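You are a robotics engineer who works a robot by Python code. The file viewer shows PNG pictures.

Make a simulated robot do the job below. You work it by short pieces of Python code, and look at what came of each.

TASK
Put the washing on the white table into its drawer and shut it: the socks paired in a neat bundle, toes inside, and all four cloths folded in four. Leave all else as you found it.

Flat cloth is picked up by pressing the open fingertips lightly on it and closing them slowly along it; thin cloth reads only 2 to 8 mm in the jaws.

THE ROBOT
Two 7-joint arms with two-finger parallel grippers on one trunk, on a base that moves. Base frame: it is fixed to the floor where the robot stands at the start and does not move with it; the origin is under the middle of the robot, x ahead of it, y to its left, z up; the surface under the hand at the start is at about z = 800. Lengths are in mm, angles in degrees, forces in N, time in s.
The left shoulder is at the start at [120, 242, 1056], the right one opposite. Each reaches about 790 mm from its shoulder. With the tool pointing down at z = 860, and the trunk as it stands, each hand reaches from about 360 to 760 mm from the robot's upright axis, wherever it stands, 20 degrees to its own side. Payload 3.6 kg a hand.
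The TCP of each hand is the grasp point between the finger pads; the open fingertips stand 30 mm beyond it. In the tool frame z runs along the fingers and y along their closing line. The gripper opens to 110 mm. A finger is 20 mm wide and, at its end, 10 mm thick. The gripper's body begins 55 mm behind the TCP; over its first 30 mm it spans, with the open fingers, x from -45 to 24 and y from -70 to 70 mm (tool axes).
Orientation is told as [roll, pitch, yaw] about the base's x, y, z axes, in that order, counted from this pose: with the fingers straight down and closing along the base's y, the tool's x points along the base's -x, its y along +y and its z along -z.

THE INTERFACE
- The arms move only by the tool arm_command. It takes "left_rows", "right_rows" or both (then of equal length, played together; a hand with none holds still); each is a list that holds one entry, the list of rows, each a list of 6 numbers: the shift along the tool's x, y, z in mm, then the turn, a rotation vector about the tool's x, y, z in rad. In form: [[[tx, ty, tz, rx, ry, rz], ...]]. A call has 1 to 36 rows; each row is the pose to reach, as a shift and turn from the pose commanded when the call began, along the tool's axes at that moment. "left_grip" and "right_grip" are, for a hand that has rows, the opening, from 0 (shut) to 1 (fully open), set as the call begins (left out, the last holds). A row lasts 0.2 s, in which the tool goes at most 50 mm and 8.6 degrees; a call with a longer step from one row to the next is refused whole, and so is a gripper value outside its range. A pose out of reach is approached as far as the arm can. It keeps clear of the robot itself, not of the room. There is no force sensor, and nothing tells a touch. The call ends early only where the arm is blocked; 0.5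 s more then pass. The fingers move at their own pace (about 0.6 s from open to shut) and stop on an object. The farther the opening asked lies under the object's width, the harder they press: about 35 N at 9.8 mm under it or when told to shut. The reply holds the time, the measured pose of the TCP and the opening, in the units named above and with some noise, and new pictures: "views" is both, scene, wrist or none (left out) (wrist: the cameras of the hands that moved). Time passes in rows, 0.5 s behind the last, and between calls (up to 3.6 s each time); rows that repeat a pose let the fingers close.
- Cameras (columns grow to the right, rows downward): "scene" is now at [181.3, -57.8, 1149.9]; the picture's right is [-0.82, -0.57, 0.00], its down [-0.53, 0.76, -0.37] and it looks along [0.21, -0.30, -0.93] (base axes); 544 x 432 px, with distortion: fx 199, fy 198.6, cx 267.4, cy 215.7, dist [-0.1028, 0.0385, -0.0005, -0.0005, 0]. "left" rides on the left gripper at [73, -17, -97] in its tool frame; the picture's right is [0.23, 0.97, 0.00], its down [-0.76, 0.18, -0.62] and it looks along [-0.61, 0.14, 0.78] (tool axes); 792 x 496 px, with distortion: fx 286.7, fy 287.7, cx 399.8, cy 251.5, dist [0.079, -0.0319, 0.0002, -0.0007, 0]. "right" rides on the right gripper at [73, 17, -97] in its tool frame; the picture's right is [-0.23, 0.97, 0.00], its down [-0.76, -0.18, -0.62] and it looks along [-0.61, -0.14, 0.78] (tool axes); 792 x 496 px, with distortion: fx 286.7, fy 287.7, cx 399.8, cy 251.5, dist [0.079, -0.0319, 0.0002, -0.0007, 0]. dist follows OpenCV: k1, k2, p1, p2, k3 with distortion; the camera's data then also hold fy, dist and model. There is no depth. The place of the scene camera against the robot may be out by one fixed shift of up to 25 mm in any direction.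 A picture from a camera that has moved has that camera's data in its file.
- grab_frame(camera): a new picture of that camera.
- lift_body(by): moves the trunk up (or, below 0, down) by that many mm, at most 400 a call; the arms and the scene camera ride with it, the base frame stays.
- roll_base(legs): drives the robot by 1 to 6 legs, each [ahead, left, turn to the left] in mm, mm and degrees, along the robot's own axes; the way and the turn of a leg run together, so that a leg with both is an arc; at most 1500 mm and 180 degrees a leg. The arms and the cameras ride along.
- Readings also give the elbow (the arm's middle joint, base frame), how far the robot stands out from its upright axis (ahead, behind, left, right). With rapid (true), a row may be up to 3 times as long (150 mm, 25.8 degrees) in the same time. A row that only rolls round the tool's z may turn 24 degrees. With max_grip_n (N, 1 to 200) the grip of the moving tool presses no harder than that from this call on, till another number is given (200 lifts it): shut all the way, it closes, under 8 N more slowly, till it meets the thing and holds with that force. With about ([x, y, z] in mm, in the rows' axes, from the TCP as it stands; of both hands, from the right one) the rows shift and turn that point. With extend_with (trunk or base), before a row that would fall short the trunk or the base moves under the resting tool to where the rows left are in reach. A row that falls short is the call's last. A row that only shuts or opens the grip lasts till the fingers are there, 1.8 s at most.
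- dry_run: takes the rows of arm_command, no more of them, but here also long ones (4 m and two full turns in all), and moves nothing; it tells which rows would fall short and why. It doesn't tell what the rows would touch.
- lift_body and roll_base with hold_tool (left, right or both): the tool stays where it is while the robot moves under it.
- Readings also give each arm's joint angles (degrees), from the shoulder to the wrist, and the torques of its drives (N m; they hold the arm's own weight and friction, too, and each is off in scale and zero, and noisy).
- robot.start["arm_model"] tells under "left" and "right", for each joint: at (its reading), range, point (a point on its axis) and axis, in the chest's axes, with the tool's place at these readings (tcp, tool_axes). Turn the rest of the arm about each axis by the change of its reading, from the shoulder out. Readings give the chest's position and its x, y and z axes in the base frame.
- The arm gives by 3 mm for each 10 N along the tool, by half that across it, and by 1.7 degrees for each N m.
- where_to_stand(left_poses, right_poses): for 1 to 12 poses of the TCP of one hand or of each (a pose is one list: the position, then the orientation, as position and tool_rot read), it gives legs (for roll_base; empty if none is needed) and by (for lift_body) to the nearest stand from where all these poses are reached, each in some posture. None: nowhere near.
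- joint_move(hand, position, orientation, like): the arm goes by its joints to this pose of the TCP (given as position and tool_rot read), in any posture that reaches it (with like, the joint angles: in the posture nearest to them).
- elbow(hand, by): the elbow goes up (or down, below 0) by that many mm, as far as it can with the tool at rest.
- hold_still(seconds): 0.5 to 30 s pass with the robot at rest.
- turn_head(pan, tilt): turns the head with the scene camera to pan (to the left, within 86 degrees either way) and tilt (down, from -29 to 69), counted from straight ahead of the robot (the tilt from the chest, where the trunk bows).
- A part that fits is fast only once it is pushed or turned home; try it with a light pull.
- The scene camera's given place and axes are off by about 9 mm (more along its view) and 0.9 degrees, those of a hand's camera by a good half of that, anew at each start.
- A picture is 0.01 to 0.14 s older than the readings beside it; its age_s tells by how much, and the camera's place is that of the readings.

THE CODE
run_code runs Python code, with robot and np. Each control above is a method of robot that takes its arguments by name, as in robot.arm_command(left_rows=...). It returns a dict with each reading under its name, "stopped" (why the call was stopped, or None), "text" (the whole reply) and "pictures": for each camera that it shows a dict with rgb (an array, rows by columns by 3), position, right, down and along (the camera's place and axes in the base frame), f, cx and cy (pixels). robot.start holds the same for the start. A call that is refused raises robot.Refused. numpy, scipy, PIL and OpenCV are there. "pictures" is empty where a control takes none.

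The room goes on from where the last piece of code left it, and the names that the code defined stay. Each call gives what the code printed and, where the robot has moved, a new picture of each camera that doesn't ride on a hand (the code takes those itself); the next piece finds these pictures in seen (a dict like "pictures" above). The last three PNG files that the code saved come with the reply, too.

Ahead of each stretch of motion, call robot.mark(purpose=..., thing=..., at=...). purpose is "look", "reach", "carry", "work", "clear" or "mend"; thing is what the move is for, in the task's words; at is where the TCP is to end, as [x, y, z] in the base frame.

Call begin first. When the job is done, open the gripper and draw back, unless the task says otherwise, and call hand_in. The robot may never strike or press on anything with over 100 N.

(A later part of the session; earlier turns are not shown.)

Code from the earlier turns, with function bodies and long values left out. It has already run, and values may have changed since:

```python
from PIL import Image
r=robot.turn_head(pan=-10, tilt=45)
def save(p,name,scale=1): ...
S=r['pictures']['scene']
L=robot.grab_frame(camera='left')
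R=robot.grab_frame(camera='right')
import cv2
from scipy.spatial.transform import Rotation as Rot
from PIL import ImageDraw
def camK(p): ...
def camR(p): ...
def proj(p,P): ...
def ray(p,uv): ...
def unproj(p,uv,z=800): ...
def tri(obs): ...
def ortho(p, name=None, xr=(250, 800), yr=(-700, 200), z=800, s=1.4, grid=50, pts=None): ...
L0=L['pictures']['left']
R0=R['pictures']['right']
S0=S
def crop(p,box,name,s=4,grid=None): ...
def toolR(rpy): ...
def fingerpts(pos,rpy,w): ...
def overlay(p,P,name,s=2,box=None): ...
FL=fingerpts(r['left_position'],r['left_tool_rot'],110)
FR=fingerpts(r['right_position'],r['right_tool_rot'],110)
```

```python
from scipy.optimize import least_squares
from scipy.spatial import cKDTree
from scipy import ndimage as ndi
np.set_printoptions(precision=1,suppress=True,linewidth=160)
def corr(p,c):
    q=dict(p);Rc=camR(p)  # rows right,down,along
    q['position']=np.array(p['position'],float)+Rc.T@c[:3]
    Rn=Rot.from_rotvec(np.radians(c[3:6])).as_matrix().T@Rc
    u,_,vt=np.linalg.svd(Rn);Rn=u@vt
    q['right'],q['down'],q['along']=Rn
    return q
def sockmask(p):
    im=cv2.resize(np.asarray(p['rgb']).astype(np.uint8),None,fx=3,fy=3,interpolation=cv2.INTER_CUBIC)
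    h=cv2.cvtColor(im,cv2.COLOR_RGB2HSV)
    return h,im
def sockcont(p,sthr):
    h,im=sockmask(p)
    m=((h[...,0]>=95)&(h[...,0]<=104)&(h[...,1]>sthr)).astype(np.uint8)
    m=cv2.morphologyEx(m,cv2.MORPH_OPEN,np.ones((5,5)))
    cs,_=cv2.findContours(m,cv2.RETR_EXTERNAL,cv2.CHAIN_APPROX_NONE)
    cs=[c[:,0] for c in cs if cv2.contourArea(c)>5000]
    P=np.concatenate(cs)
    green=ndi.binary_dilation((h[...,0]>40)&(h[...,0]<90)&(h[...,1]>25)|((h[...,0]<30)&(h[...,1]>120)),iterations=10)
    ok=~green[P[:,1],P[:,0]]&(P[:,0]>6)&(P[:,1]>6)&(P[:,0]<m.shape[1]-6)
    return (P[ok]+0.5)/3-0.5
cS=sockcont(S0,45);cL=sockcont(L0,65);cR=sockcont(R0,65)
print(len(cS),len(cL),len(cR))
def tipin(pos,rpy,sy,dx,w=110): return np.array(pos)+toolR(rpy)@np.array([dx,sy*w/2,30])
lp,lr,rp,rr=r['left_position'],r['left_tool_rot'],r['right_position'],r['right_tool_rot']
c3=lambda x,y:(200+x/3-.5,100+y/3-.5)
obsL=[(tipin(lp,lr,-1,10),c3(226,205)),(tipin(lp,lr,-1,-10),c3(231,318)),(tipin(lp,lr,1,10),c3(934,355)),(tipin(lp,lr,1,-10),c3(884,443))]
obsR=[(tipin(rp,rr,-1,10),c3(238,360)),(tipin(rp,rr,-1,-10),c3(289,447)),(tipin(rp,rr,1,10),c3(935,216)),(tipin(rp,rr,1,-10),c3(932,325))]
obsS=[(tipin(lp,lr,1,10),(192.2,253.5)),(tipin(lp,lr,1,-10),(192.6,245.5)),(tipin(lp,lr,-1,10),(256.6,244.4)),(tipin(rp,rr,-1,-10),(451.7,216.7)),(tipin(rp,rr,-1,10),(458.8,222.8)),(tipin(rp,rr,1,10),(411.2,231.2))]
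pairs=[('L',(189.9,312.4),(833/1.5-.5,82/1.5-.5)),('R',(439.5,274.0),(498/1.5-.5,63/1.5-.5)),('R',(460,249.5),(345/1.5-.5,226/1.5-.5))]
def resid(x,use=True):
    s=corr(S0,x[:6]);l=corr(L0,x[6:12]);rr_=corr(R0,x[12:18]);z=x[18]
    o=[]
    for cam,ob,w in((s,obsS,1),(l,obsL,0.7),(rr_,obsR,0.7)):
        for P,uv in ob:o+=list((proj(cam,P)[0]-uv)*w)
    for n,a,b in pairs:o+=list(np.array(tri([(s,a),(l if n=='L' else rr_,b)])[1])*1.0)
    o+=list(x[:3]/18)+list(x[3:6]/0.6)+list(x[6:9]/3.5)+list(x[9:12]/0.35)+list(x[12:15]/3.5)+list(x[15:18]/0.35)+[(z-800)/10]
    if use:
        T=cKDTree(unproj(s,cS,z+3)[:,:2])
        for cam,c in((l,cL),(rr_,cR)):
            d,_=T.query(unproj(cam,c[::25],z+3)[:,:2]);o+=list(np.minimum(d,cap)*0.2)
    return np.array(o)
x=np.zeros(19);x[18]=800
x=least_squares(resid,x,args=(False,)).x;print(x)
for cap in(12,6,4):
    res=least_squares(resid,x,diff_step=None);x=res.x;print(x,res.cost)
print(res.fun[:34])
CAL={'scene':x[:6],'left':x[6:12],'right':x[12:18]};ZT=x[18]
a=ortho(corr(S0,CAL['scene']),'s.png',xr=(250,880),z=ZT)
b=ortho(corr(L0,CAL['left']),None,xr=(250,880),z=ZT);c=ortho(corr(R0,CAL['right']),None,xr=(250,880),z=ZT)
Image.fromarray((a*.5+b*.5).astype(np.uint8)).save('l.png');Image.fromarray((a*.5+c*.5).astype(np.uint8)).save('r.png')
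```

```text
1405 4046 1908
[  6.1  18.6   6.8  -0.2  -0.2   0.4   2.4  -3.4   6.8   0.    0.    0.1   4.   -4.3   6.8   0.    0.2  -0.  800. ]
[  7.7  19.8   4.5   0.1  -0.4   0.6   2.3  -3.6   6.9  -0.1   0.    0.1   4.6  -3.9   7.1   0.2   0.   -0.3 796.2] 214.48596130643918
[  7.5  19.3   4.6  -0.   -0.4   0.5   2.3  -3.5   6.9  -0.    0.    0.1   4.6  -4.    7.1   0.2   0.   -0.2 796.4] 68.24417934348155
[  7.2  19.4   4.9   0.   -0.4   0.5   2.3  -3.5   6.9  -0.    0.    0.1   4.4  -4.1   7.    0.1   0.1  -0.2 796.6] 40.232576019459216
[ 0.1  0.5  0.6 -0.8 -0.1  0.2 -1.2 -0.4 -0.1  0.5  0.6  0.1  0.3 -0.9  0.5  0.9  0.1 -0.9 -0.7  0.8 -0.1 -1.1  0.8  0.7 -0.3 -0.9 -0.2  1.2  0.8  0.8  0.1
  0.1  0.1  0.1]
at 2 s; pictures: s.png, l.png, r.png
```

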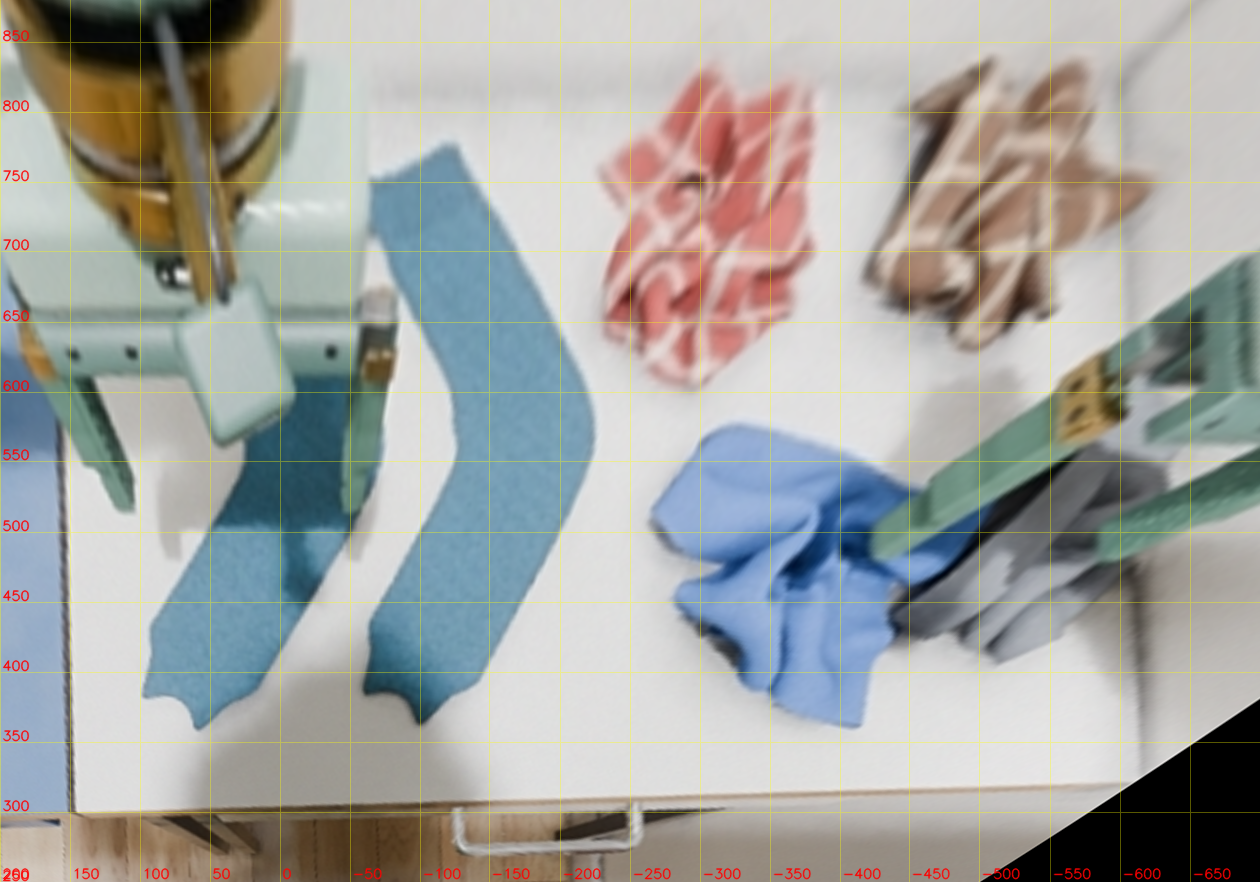

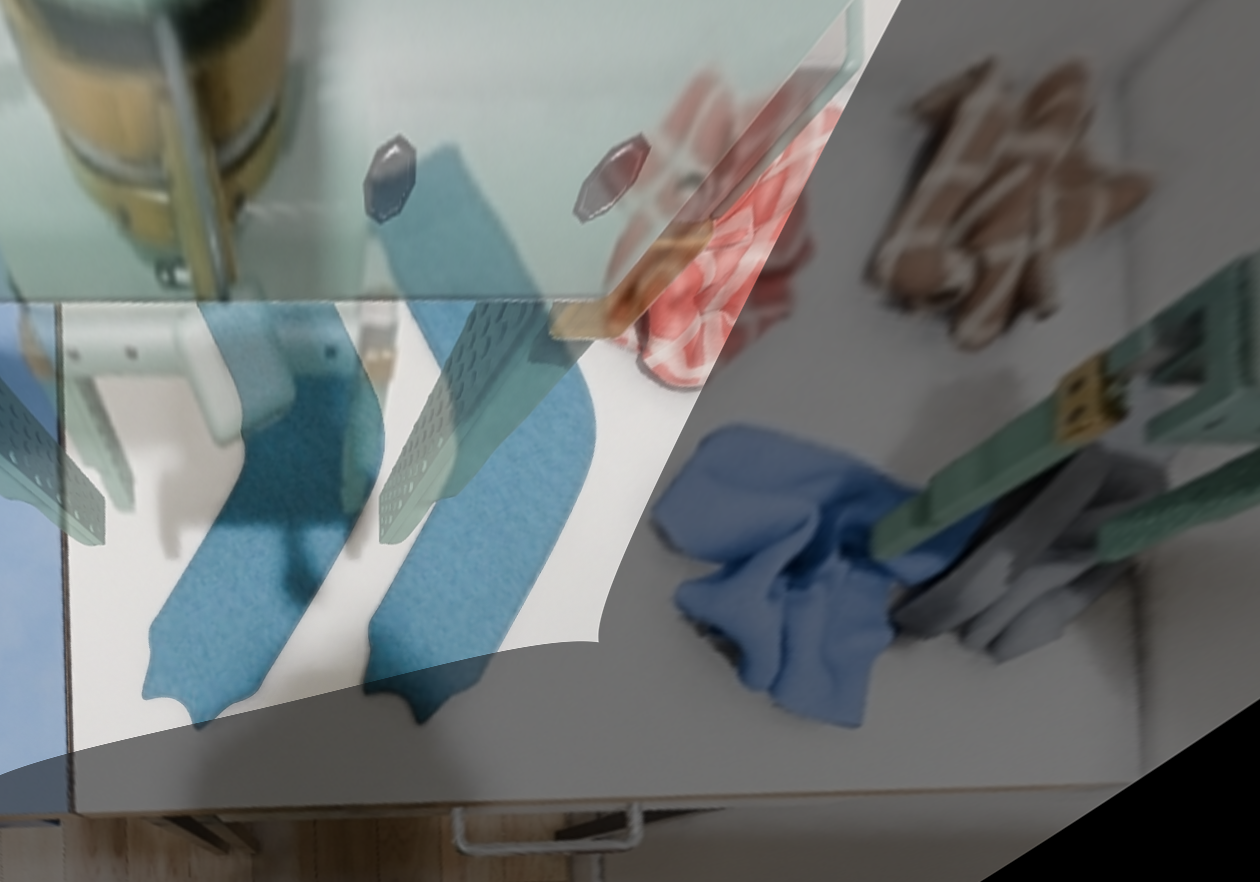

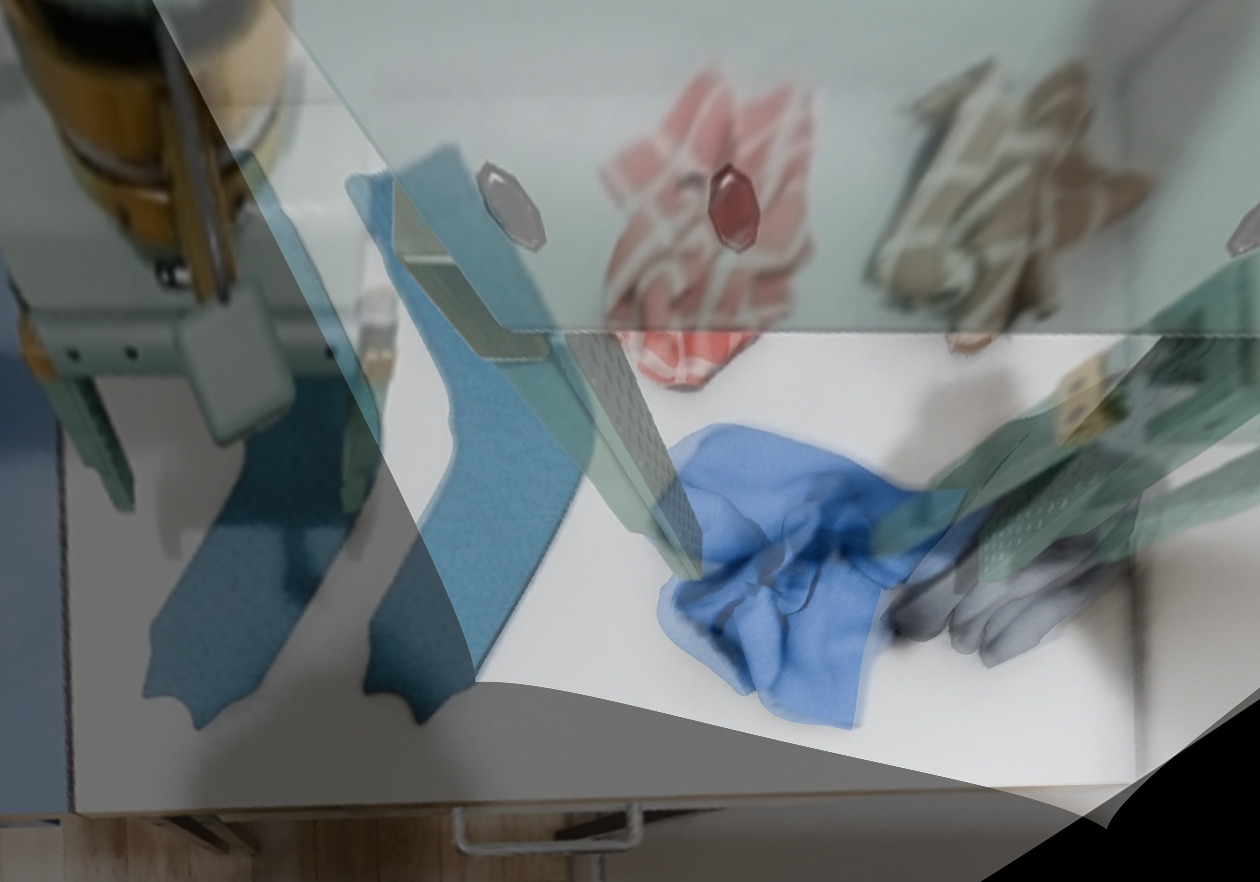

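```python
AM=robot.start['arm_model']
ST=dict(r)
def rotm(ax,a):
    ax=np.array(ax,float);ax/=np.linalg.norm(ax);K=np.array([[0,-ax[2],ax[1]],[ax[2],0,-ax[0]],[-ax[1],ax[0],0]])
    return np.eye(3)+np.sin(a)*K+(1-np.cos(a))*K@K
def chest(st=None):
    st=st or ST
    return np.array(st['chest position'],float),np.array(st['chest axes'],float).T
def fk(h,q,ch=None,full=False):
    m=AM[h];Rm=np.eye(3);t=np.zeros(3);pts=[];axs=[]
    for i in range(7):
        p=np.array(m['point'][i]);pts.append(Rm@p+t);axs.append(Rm@np.array(m['axis'][i]))
        Ri=rotm(m['axis'][i],np.radians(q[i]-m['at'][i]))
        t=Rm@(p-Ri@p)+t;Rm=Rm@Ri
    cp,cR=ch if ch is not None else chest()
    P=cp+cR@(Rm@np.array(m['tcp'])+t);RR=cR@Rm@np.array(m['tool_axes']).T
    if full:return P,RR,np.array(pts)@cR.T+cp,np.array(axs)@cR.T
    return P,RR
def ik(h,P,RR,q0,ch=None,it=60):
    q=np.array(q0,float);rg=np.array(AM[h]['range'])
    for k in range(it):
        p,Rq,pts,axs=fk(h,q,ch,True)
        e=np.r_[np.array(P)-p,200*Rot.from_matrix(RR@Rq.T).as_rotvec()]
        if np.linalg.norm(e)<0.3:break
        J=np.r_[np.cross(axs,p-pts).T,200*axs.T]
        act=np.ones(7)
        for _ in range(3):
            Jm=J*act;dq=np.degrees(Jm.T@np.linalg.solve(Jm@Jm.T+100*np.eye(6),e))
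            bad=((q<=rg[:,0]+.01)&(dq<0))|((q>=rg[:,1]-.01)&(dq>0))
            if not bad.any():break
            act[bad]=0
        dq*=min(1,15/np.abs(dq).max());q=np.clip(q+dq,rg[:,0],rg[:,1])
    return q,np.linalg.norm(e)
def TR(yaw=0,tilt=0,side=0):
    # yaw about z; tilt>0: fingers point away from the camera side (wrist leans to the camera side); side: lean about the tool's x
    return Rot.from_euler('z',yaw,degrees=True).as_matrix()@Rot.from_euler('x',side,degrees=True).as_matrix()@Rot.from_euler('y',-tilt,degrees=True).as_matrix()@np.diag([-1.,1,-1])
def rpy(Rm): return Rot.from_matrix(Rm@np.diag([-1.,1,-1])).as_euler('xyz',degrees=True)
print(TR(0,30)[:,2], fk('left',ST['left_joint angles'])[0])
for h,P in(('left',[480,130,830]),('right',[480,-130,830]),('right',[480,-400,830])):
    print(h,P)
    for sg in(1,-1):
        q=ST[h+'_joint angles']
        for yaw in range(0,361,30):
            q,e=ik(h,P,TR(sg*yaw),q)
            if e>2: print('  stop',sg*yaw);break
            print('  ',sg*yaw,q,fk(h,q,full=True)[2][3])
w=robot.where_to_stand(left_poses=[[735,-78,827]+list(rpy(TR(0,25))),[732,77,827]+list(rpy(TR(0,25)))],right_poses=[[415,-90,827,0,0,0],[412,65,827,0,0,0]])
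print(w['text'])
```

```text
[ 0.5  0.  -0.9] [454.3  15.8 921.5]
left [480, 130, 830]
   0 [ 104.3   36.5  -94.5  113.6 -126.   103.2 -134.9] [ 388.6  403.5 1044.8]
   30 [ 100.8   36.7  -90.3  113.6 -129.7  107.3 -107.2] [ 387.3  404.1 1030.6]
   60 [  97.1   36.6  -86.   113.6 -133.8  111.8  -79.8] [ 385.6  403.7 1015.7]
   90 [  93.3   36.2  -81.4  113.6 -138.3  116.6  -52.8] [ 383.5  402.4 1000. ]
   120 [  89.3   35.6  -76.6  113.6 -143.4  121.9  -26.4] [381.1 399.8 983.7]
   150 [  85.2   34.7  -71.7  113.6 -149.2  127.7   -0.8] [378.1 395.9 966.8]
   180 [  81.2   33.4  -66.9  113.6 -155.8  133.9   24.1] [374.8 390.6 949.9]
   210 [  77.3   31.9  -62.2  113.7 -163.3  140.8   48. ] [371.1 384.1 933.4]
   240 [  77.1   31.7  -61.9  113.7 -164.   141.4   77.5] [370.9 383.4 932.3]
   270 [  77.1   31.7  -61.8  113.6 -164.   141.4  107.4] [370.9 383.4 932.2]
   300 [  77.1   31.7  -61.8  113.6 -164.   141.4  137.4] [370.9 383.4 932.2]
   330 [  77.1   31.7  -61.8  113.6 -164.   141.4  167.4] [370.9 383.3 932.2]
  stop 360
   0 [ 104.3   36.5  -94.5  113.6 -126.   103.2 -134.9] [ 388.6  403.5 1044.8]
   -30 [ 107.7   36.3  -98.5  113.7 -122.6   99.2 -162.9] [ 389.6  402.3 1058.6]
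  stop -60
right [480, -130, 830]
   0 [ -59.6  147.    66.2  113.6 -109.4   84.  -126.9] [ 391.6 -389.8 1112.4]
   30 [ -59.5  147.    66.1  113.6 -109.4   83.8 -156.8] [ 391.6 -389.8 1112.8]
  stop 60
   0 [ -59.6  147.    66.2  113.6 -109.4   84.  -126.9] [ 391.6 -389.8 1112.4]
   -30 [ -61.7  146.3   68.8  113.5 -111.6   86.6  -97.9] [ 391.7 -392.9 1103.1]
   -60 [ -64.1  145.6   71.7  113.5 -114.1   89.5  -68.9] [ 391.6 -395.9 1093. ]
   -90 [ -66.   145.1   74.   113.6 -116.1   91.8  -39.6] [ 391.4 -397.8 1084.9]
   -120 [ -66.   145.1   74.   113.5 -116.    91.8   -9.7] [ 391.5 -397.8 1084.9]
   -150 [ -66.   145.1   74.   113.5 -116.    91.8   20.3] [ 391.5 -397.8 1084.9]
   -180 [ -66.   145.1   74.   113.5 -116.    91.8   50.2] [ 391.4 -397.8 1084.9]
   -210 [ -66.   145.1   74.   113.5 -116.    91.8   80.2] [ 391.4 -397.8 1084.9]
   -240 [ -66.   145.1   74.   113.5 -116.    91.8  110.2] [ 391.4 -397.8 1084.9]
   -270 [ -66.   145.1   74.   113.5 -116.    91.8  140.2] [ 391.4 -397.9 1084.9]
   -300 [ -66.   145.1   74.   113.5 -116.    91.8  170.2] [ 391.4 -397.9 1084.9]
  stop -330
right [480, -400, 830]
   0 [ -28.9  116.2   26.   109.6  -99.9   75.  -168.3] [ 245.2 -516.6 1143. ]
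  stop 30
   0 [ -28.9  116.2   26.   109.6  -99.9   75.  -168.3] [ 245.2 -516.6 1143. ]
   -30 [ -29.8  115.4   27.5  109.6 -100.9   76.1 -138.6] [ 244.1 -518.2 1139.2]
   -60 [ -30.8  114.7   29.   109.6 -102.    77.3 -108.8] [ 243.  -519.9 1135.3]
   -90 [ -31.9  113.9   30.7  109.6 -103.1   78.4  -79.1] [ 241.9 -521.5 1131.2]
   -120 [ -33.   113.1   32.5  109.6 -104.2   79.6  -49.4] [ 240.8 -523.  1127.1]
   -150 [ -34.3  112.4   34.5  109.6 -105.3   80.8  -19.6] [ 239.8 -524.5 1122.9]
   -180 [ -35.7  111.6   36.4  109.6 -106.4   82.    10. ] [ 238.7 -525.9 1118.7]
   -210 [ -37.2  110.9   38.5  109.6 -107.5   83.2   39.7] [ 237.7 -527.1 1114.6]
   -240 [ -38.7  110.3   40.6  109.6 -108.5   84.4   69.4] [ 236.8 -528.3 1110.5]
   -270 [ -40.4  109.7   42.8  109.6 -109.6   85.5   99. ] [ 235.9 -529.4 1106.6]
   -300 [ -42.   109.1   45.   109.6 -110.6   86.6  128.7] [ 235.1 -530.4 1102.7]
   -330 [ -43.7  108.5   47.2  109.6 -111.5   87.6  158.4] [ 234.3 -531.2 1099.1]
  stop -360
legs: [[75.0, 75.0, 0.0], [0.0, 0.0, -15.0]]
by: 0.0
at 2 s; pictures: scene
```

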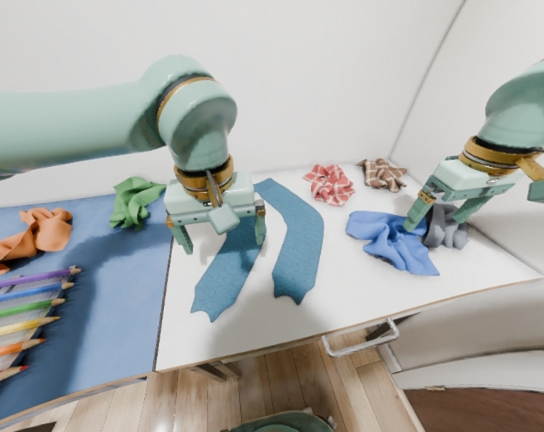

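```python
from scipy.spatial.transform import Slerp
CMD={}
def meas(h): return np.array(ST[h+'_position'],float),toolR(ST[h+'_tool_rot'])
def sync(*hs):
    for h in hs or('left','right'): CMD[h]=meas(h)
def upd(res):
    for k,v in res.items():
        if k not in('pictures','text'): ST[k]=v
    if res.get('stopped'): print('STOPPED:',res['stopped'])
    return res
def show():
    for h in('left','right'):
        print(h[0],np.array(ST[h+'_position']),np.array(ST[h+'_tool_rot']),'w',ST[h+'_grip_width'],'d',np.array(ST[h+'_position'])-CMD[h][0],'q',np.array(ST[h+'_joint angles']).round(),'el',np.array(ST[h+'_elbow']).round())
    print('t',ST['time'],'base',ST['robot x, y, heading'],'chest',ST['chest position'],'out',ST['stands out'])
def dense(start,wps,blend=30):
    P=[np.array(start[0],float)];Rs=[start[1]]
    for w in wps:
        if isinstance(w,tuple): P.append(np.array(w[0],float));Rs.append(w[1] if w[1] is not None else Rs[-1])
        else: P.append(np.array(w,float));Rs.append(Rs[-1])
    P=np.array(P);n=len(P);M=60
    u=np.linspace(0,n-1,(n-1)*M+1)
    D=np.stack([np.interp(u,range(n),P[:,k]) for k in range(3)],1)
    for i in range(1,n-1):
        l0=np.linalg.norm(P[i]-P[i-1]);l1=np.linalg.norm(P[i+1]-P[i])
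        if min(l0,l1)<1 or blend<=0: continue
        a=min(blend/l0,0.5);b=min(blend/l1,0.5)
        i0=int(round((i-a)*M));i1=int(round((i+b)*M));A=D[i0].copy();B=D[i1].copy()
        t=np.r_[np.linspace(0,.5,i*M-i0,endpoint=False),np.linspace(.5,1,i1-i*M+1)][:,None]
        D[i0:i1+1]=(1-t)**2*A+2*t*(1-t)*P[i]+t**2*B
    Q=Slerp(range(n),Rot.from_matrix(np.array(Rs)))(u)
    return D,Q
def plan(paths,step=40,astep=7.5,blend=30,together=False,nmin=1):
    den={h:dense(CMD[h],w,blend) for h,w in paths.items()}
    cost={}
    for h,(D,Q) in den.items():
        st=np.asarray(step,float)
        if st.ndim: st=np.repeat(st,60)
        c=np.maximum(np.linalg.norm(np.diff(D,axis=0),axis=1)/st,np.degrees((Q[:-1].inv()*Q[1:]).magnitude())/astep)+1e-9
        cost[h]=c
    if together:
        c=np.max(list(cost.values()),0);cost={h:c for h in cost}
    tot=max(c.sum() for c in cost.values())
    n=max(nmin,int(np.ceil(tot+(0.8 if tot>2 else 0))))
    wgt=np.ones(n)
    if n>3: wgt[0]=wgt[-1]=0.6
    s=np.cumsum(wgt)/wgt.sum()
    out={}
    for h,(D,Q) in den.items():
        c=np.r_[0,np.cumsum(cost[h])];idx=np.interp(s*c[-1],c,np.arange(len(c)))
        Pp=np.stack([np.interp(idx,np.arange(len(c)),D[:,k]) for k in range(3)],1)
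        Qq=Slerp(np.arange(len(c)),Q)(np.clip(idx,0,len(c)-1)).as_matrix()
        out[h]=list(zip(Pp,Qq))
    return out
def torows(h,poses):
    P0,R0_=CMD[h]
    return [[ [float(v) for v in np.r_[R0_.T@(P-P0),Rot.from_matrix(R0_.T@Rm).as_rotvec()]] for P,Rm in poses]]
def play(seq,lg=None,rg=None,**kw):
    n=len(next(iter(seq.values())));k=int(np.ceil(n/36));m=int(np.ceil(n/k))
    for i in range(0,n,m):
        a={h+'_rows':torows(h,s[i:i+m]) for h,s in seq.items()}
        if lg is not None:a['left_grip']=float(np.clip(lg/110,0,1))
        if rg is not None:a['right_grip']=float(np.clip(rg/110,0,1))
        res=upd(robot.arm_command(**a,**kw))
        for h,s in seq.items():CMD[h]=s[i:i+m][-1]
        if res['stopped']:
            print(res['text'][:600]);sync(*seq.keys());raise RuntimeError('stopped')
    return res
def paths_(l,r_):
    p={}
    if l is not None:p['left']=l
    if r_ is not None:p['right']=r_
    return p
def go(l=None,r=None,lg=None,rg=None,step=40,astep=7.5,blend=30,together=False,nmin=1,**kw):
    return play(plan(paths_(l,r),step,astep,blend,together,nmin),lg,rg,**kw)
def dry(l=None,r=None,step=45,astep=8,blend=30,together=False):
    seq=plan(paths_(l,r),step,astep,blend,together)
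    n=len(next(iter(seq.values())))
    if n>36:
        ii=np.linspace(0,n-1,36).round().astype(int);seq={h:[s[i] for i in ii] for h,s in seq.items()}
    t=robot.dry_run(**{h+'_rows':torows(h,s) for h,s in seq.items()})['text'];print(n,'rows:',t);return t
def grip(lg=None,rg=None,n=1,**kw):
    seq={}
    if lg is not None:seq['left']=[CMD['left']]*n
    if rg is not None:seq['right']=[CMD['right']]*n
    return play(seq,lg,rg,**kw)
def cam(n):
    p=robot.grab_frame(camera=n)['pictures'][n]
    q=corr(p,CAL[n]);q['raw']={k:v for k,v in p.items() if k!='rgb'};return q
sync()
print('floor pts',unproj(corr(S0,CAL['scene']),[(225,381),(240,376),(300,411),(250,424),(395,372)],0))
# planned stand
def chest_at(bx,by,hd):
    Z=Rot.from_euler('z',hd,degrees=True).as_matrix()
    return np.array([bx,by,0])+Z@np.array([99,-1.8,1061.8]),Z@np.array(robot.start['chest axes']).T
ch=chest_at(3,75,-15)
qm=[104,36,-94,113,-126,103,-135]
print(fk('right',qm)[0],rpy(fk('right',qm)[1]))
for h,P,Rm in(('left',[735,-78,827],TR(0,28)),('left',[732,77,827],TR(0,28)),('left',[732,0,980],TR(0,28)),('right',[415,-90,827],TR(0)),('right',[412,65,827],TR(0)),('right',[412,0,980],TR(0)),('right',[415,-90,900],TR(0))):
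    q,e=ik(h,P,Rm,qm,ch);print(h,P,q,round(e,1),fk(h,q,ch,True)[2][3])
```

```text
floor pts [[ 341.5  172.8    0. ]
 [ 349.1  101.5    0. ]
 [ 180.5 -144.5    0. ]
 [ 180.2   73.3    0. ]
 [ 224.9 -632.     0. ]]
[ 482.5 -126.9  830.4] [ 0.5 -0.1  0.1]
left [735, -78, 827] [ 100.8   -5.2  -92.9   35.2 -139.2   82.  -142.1] 0.0 [ 459.8  141.8 1025.1]
left [732, 77, 827] [ 101.8   28.1  -94.2   76.  -143.2   84.8 -135.3] 0.0 [ 488.1  318.9 1031.6]
left [732, 0, 980] [ 117.9   13.4  -93.3   60.5 -134.8   98.4 -147.2] 0.0 [ 483.9  240.  1117.4]
right [415, -90, 827] [ 104.    23.3  -94.9  113.8 -126.6  103.2 -136.5] 0.1 [ 316.1 -361.  1041.8]
right [412, 65, 827] [ 102.4   -4.2  -93.6   97.  -127.7  105.5 -127. ] 0.0 [ 364.8 -220.2 1033.4]
right [412, 0, 980] [ 120.3    7.3  -83.1  102.5 -113.8  117.2 -137.5] 0.0 [ 343.6 -279.2 1135.7]
right [415, -90, 900] [ 112.    23.5  -89.8  114.  -119.6  109.7 -140. ] 0.0 [ 314.6 -361.5 1086.2]
at 2 s; pictures: none, as the robot has not moved
```

```python
robot.mark(purpose="reach", thing="socks", at=[735,-78,827])
res=upd(robot.roll_base(legs=[[-8,75,-15]]));sync();show()
dry(l=[([690,-62,915],TR(0,26))])
go(l=[([690,-62,915],TR(0,26))],lg=40);show()
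robot.mark(purpose="reach", thing="socks", at=[415,-90,827])
res=upd(robot.joint_move(hand='right',position=[412,-92,905],orientation=[0,0,0],like=[112,23.5,-90,114,-120,110,-140]));sync('right');show()
S=cam('scene');Lc=cam('left');Rc=cam('right')
ortho(S,'s.png',xr=(280,850),yr=(-400,200),z=ZT+2,s=1.7);ortho(Lc,'l.png',xr=(550,850),yr=(-250,200),z=ZT+2,s=2.5,grid=25);ortho(Rc,'r.png',xr=(300,620),yr=(-250,150),z=ZT+2,s=2.5,grid=25)
```

```text
l [444.1 -28.  921.8] [ -0.1   0.  -15. ] w 110.0 d [0. 0. 0.] q [ 113.   17.  -87.  106. -120.  113. -127.] el [ 494.  258. 1094.]
r [ 313.5 -408.4  923.1] [  0.1   0.1 -15.3] w 110.0 d [0. 0. 0.] q [  -1.  110.   18.  122. -103.   96. -172.] el [  39. -487. 1154.]
t 2.8 base [-0.6, 71.2, -15.3] chest [98.3, 48.2, 1061.9] out [514.0, 294.0, 355.0, 610.0]
7 rows: every row is in reach
l [691.5 -60.6 913.2] [  0.  -25.7   0. ] w 39.6 d [ 1.5  1.4 -1.8] q [ 113.    6.  -97.   61. -134.   96. -136.] el [ 484.  197. 1090.]
r [ 313.4 -408.   923.6] [  0.    0.2 -15.2] w 110.0 d [-0.1  0.4  0.5] q [  -1.  110.   18.  122. -103.   96. -172.] el [  38. -489. 1156.]
t 5.5 base [-0.7, 71.1, -15.2] chest [98.8, 48.5, 1061.6] out [730.0, 293.0, 314.0, 609.0]
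l [690.5 -61.4 914.1] [  0.  -25.7   0. ] w 39.6 d [ 0.5  0.6 -0.9] q [ 113.    6.  -96.   61. -135.   96. -136.] el [ 484.  197. 1090.]
r [412.5 -91.8 905.7] [ 0.2 -0.1  0.1] w 110.0 d [0. 0. 0.] q [ 114.   24.  -90.  115. -118.  109. -139.] el [ 312. -364. 1093.]
t 9.2 base [-0.7, 71.1, -15.3] chest [98.6, 48.6, 1061.4] out [730.0, 293.0, 314.0, 398.0]
at 9 s; pictures: scene, s.png, l.png, r.png
```

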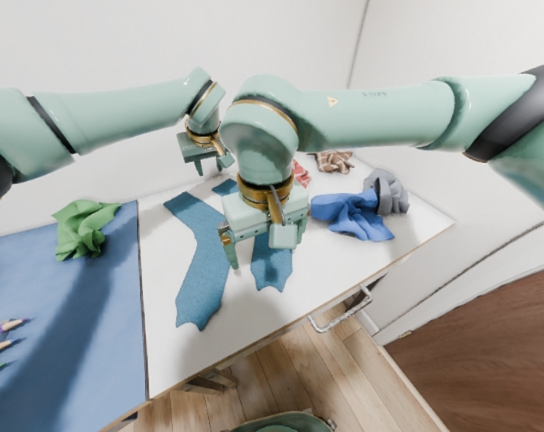

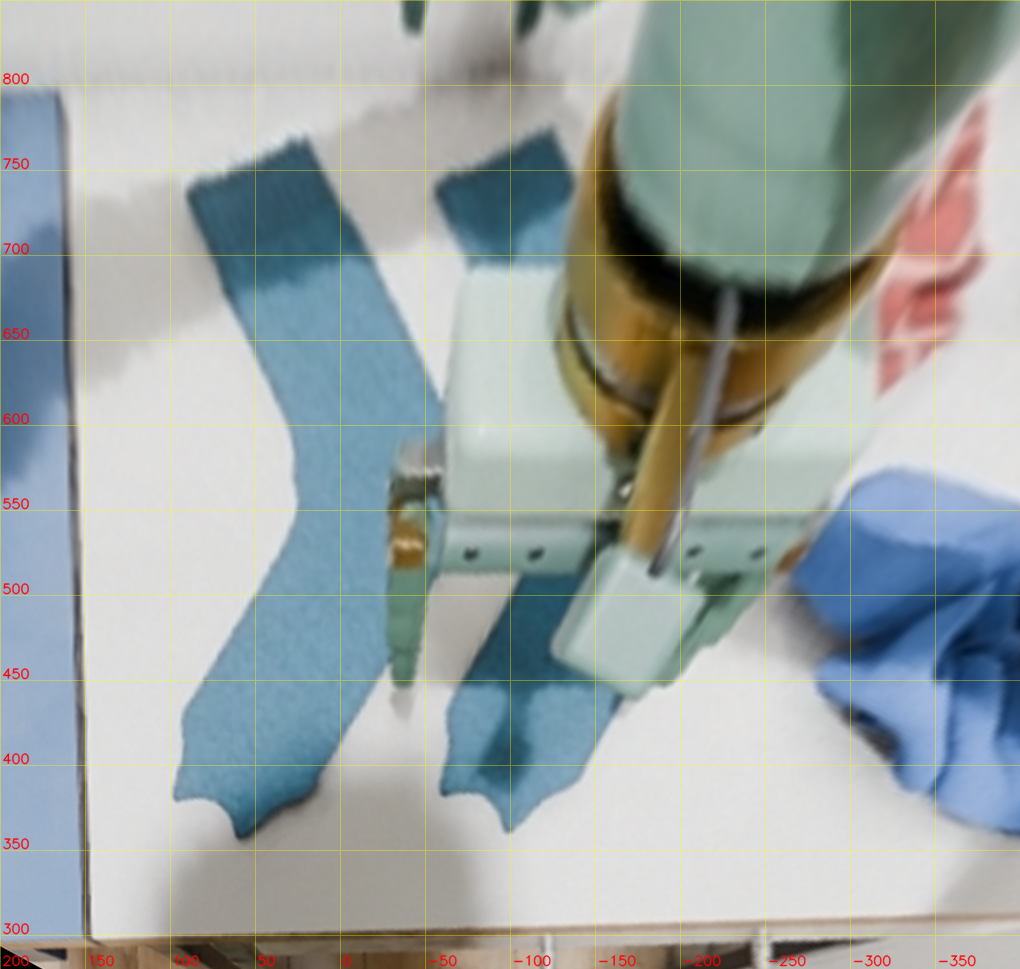

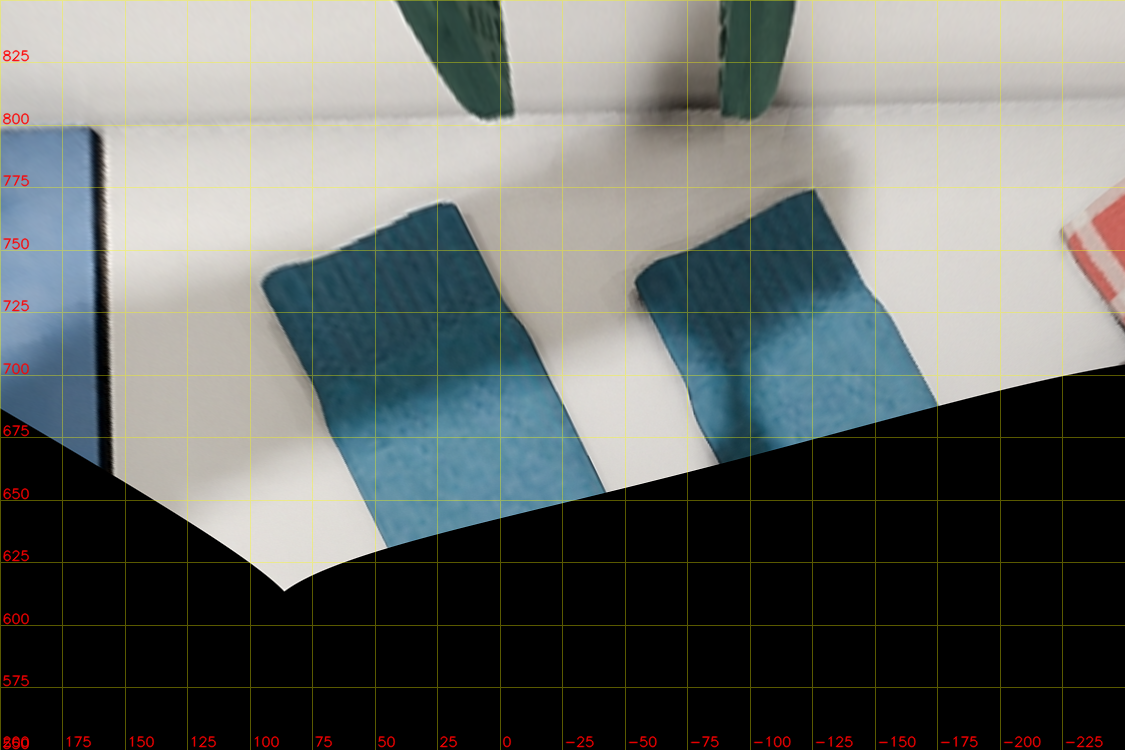

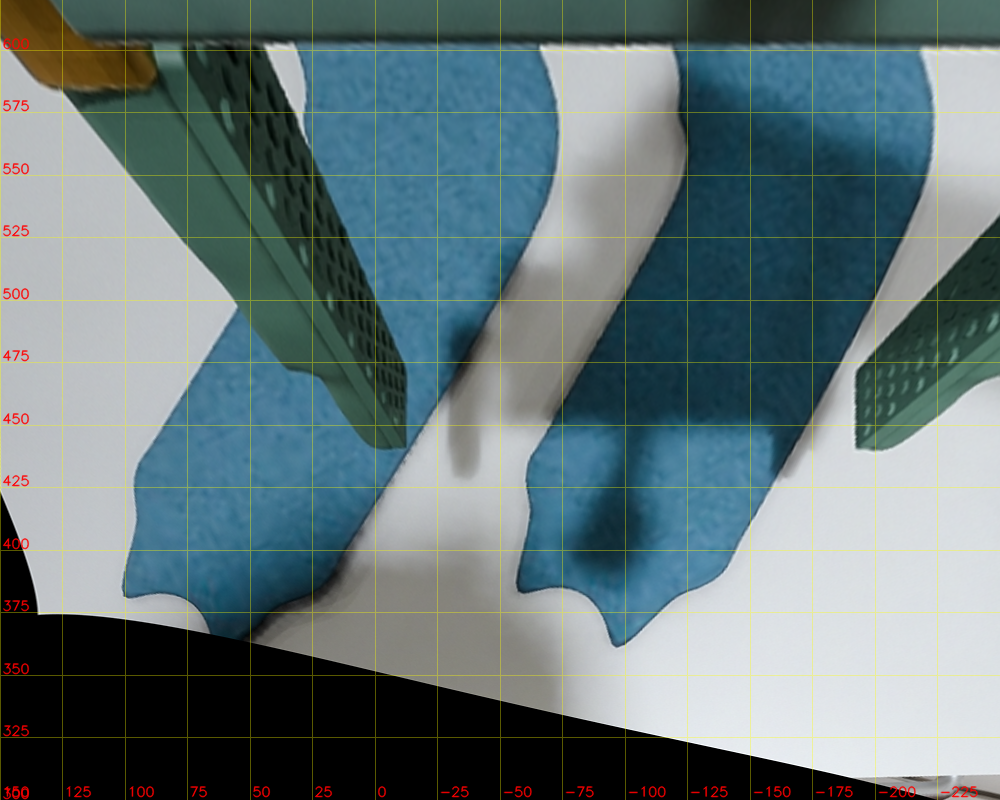

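```python
robot.mark(purpose="reach", thing="socks", at=[412,-91,828])
dry(l=[([727,-88,850],TR(0,23)),[727,-88,828]],r=[[412,-91,850],[412,-91,828]])
go(l=[([727,-88,855],TR(0,23)),[727,-88,836]],r=[([412,-91,855],TR(0)),[412,-91,835]],lg=40,rg=40,step=[25,10],blend=15);show()
print(ST['left_joint torques'],ST['right_joint torques'])
go(l=[[727,-88,828]],r=[[412,-91,826.5]],step=4);show()
print(ST['left_joint torques'],ST['right_joint torques'])
Lc=cam('left');Rc=cam('right');save(Lc,'l.png',1.3);save(Rc,'r.png',1.3)
```

```text
4 rows: every row is in reach
l [727.7 -88.1 835.3] [  0.4 -23.1  -0.1] w 39.6 d [ 0.7 -0.1 -0.7] q [ 103.  -11.  -95.   25. -130.   84. -150.] el [ 448.  114. 1036.]
r [411.6 -90.9 834.9] [-0.3  0.2  0. ] w 40.2 d [-0.4  0.1 -0.1] q [ 107.   24.  -96.  115. -124.  102. -135.] el [ 318. -359. 1054.]
t 11.4 base [-0.7, 71.1, -15.2] chest [100.6, 48.4, 1061.2] out [771.0, 293.0, 304.0, 398.0]
[19.69, -0.31, 3.0, -0.68, -0.33, -0.29, -0.09] [14.67, -0.97, 6.49, 0.58, 0.09, 0.1, 0.09]
l [727.1 -89.2 832.7] [  0.2 -23.5  -0.1] w 39.6 d [ 0.1 -1.2  4.7] q [ 102.  -11.  -95.   24. -130.   83. -149.] el [ 448.  113. 1031.]
r [409.8 -90.7 831.5] [-0.5 -0.3  0. ] w 40.2 d [-2.2  0.3  5. ] q [ 106.   24.  -96.  115. -125.  102. -135.] el [ 315. -361. 1053.]
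t 12.3 base [-0.6, 71.0, -15.2] chest [98.3, 48.9, 1062.1] out [770.0, 293.0, 304.0, 398.0]
[10.49, -1.32, 2.2, 0.15, 0.55, 0.45, -0.05] [9.16, -1.83, 2.91, 1.1, 0.52, 0.05, 0.07]
at 12 s; pictures: scene, l.png, r.png
```

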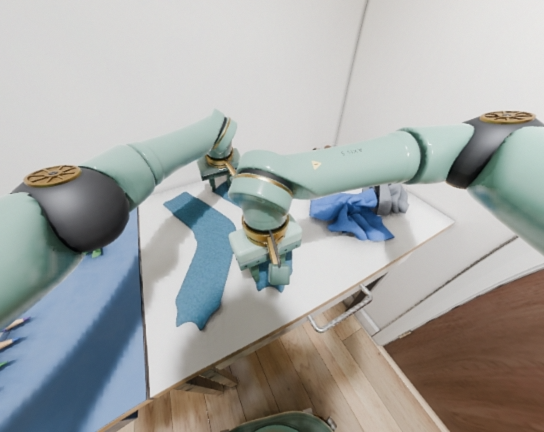

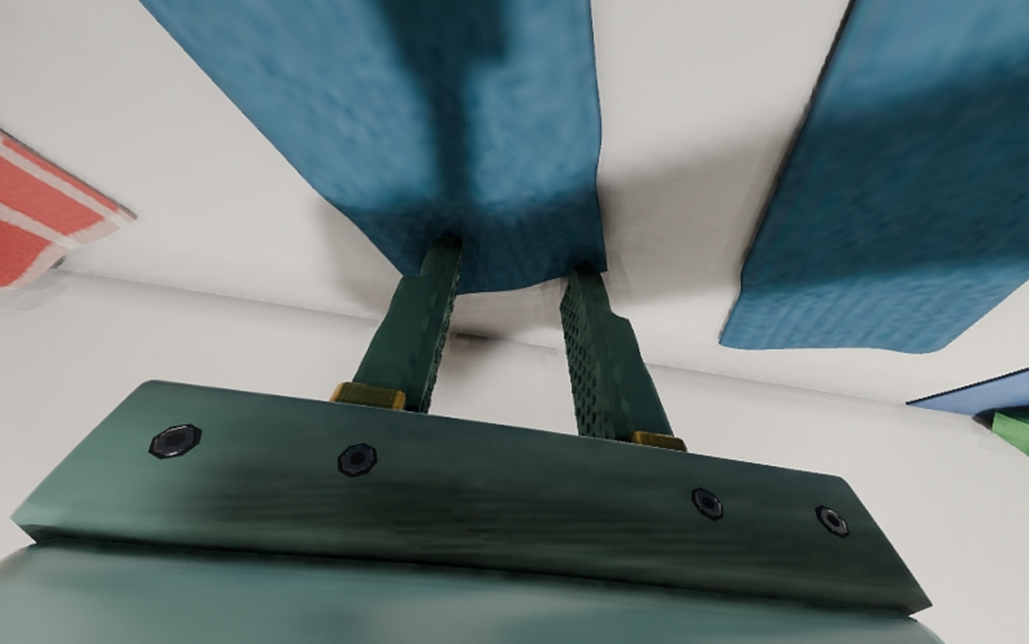

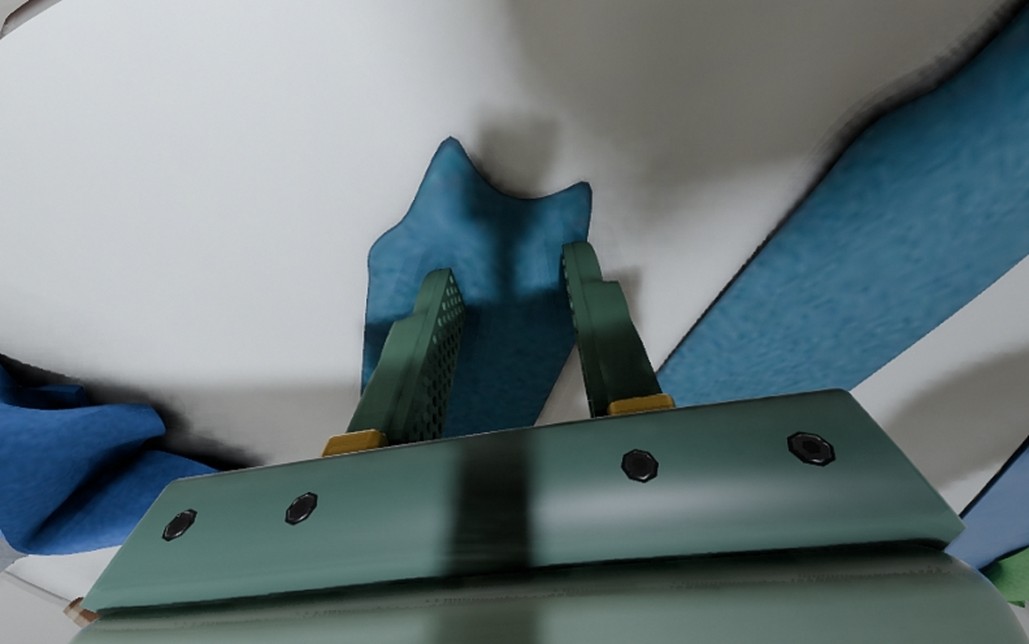

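```python
robot.mark(purpose="reach", thing="socks", at=[412,-91,830])
play({'left':[(np.array([727,-88,830.5]),CMD['left'][1])]*6,'right':[(np.array([412,-91,829.3]),CMD['right'][1])]*6},lg=0,rg=0,max_grip_n=25);show()
Lc=cam('left');Rc=cam('right');save(Lc,'l.png',1.3);save(Rc,'r.png',1.3)
```

```text
l [727.2 -89.5 832.9] [  0.4 -23.1  -0.1] w 3.4 d [ 0.2 -1.5  2.4] q [ 102.  -12.  -95.   23. -130.   84. -150.] el [ 444.  109. 1033.]
r [409.5 -90.8 831.7] [-0.2 -0.1 -0.2] w 3.9 d [-2.5  0.2  2.4] q [ 106.   24.  -96.  115. -125.  102. -135.] el [ 315. -361. 1053.]
t 13.7 base [-0.7, 71.1, -15.2] chest [99.1, 47.5, 1061.4] out [765.0, 293.0, 305.0, 399.0]
at 14 s; pictures: scene, l.png, r.png
```

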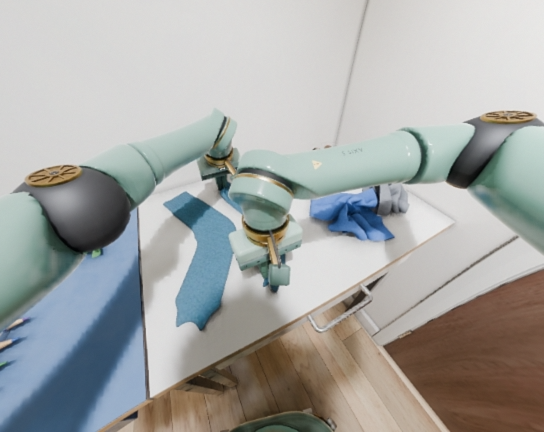

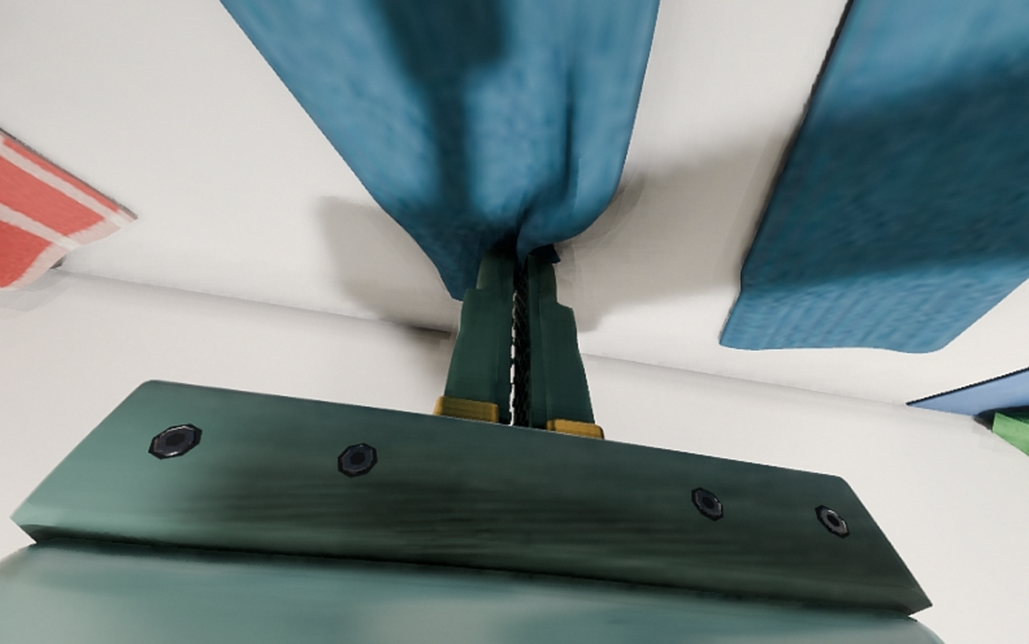

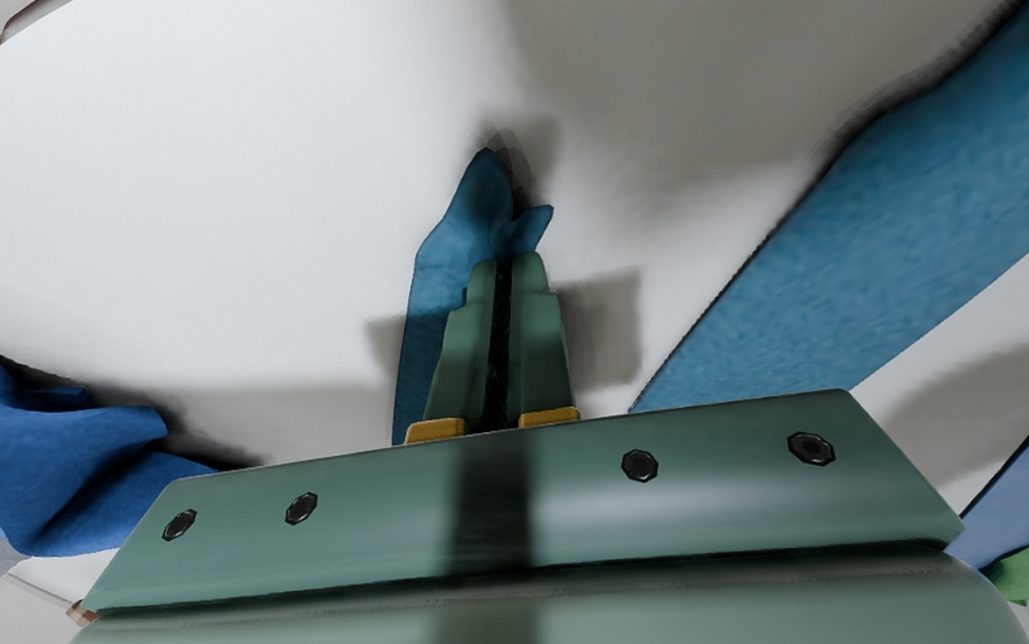

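```python
robot.mark(purpose="carry", thing="socks", at=[408,66,836])
dry(l=[[726,-92,880],[724,-66,975]],r=[[411,-93,880],[410,-62,974]])
go(l=[[726,-92,880],[724,-66,975]],r=[[411,-93,880],[410,-62,974]],step=22,together=True);show()
S=cam('scene');Lc=cam('left');Rc=cam('right');save(Lc,'l.png',1.3);save(Rc,'r.png',1.3);crop(S,(120,120,380,350),'s.png',4)
```

```text
5 rows: every row is in reach
l [724.  -64.1 975. ] [  0.4 -22.9   0. ] w 3.7 d [0.  1.9 0. ] q [ 118.   -3.  -97.   37. -126.   99. -155.] el [ 463.  153. 1117.]
r [410.4 -61.5 973.8] [-0.4  0.1 -0.1] w 3.4 d [ 0.4  0.5 -0.2] q [ 121.   18.  -86.  110. -112.  115. -140.] el [ 319. -335. 1139.]
t 16.0 base [-0.7, 71.1, -15.2] chest [99.6, 48.1, 1062.7] out [756.0, 293.0, 298.0, 367.0]
at 16 s; pictures: scene, l.png, r.png, s.png
```

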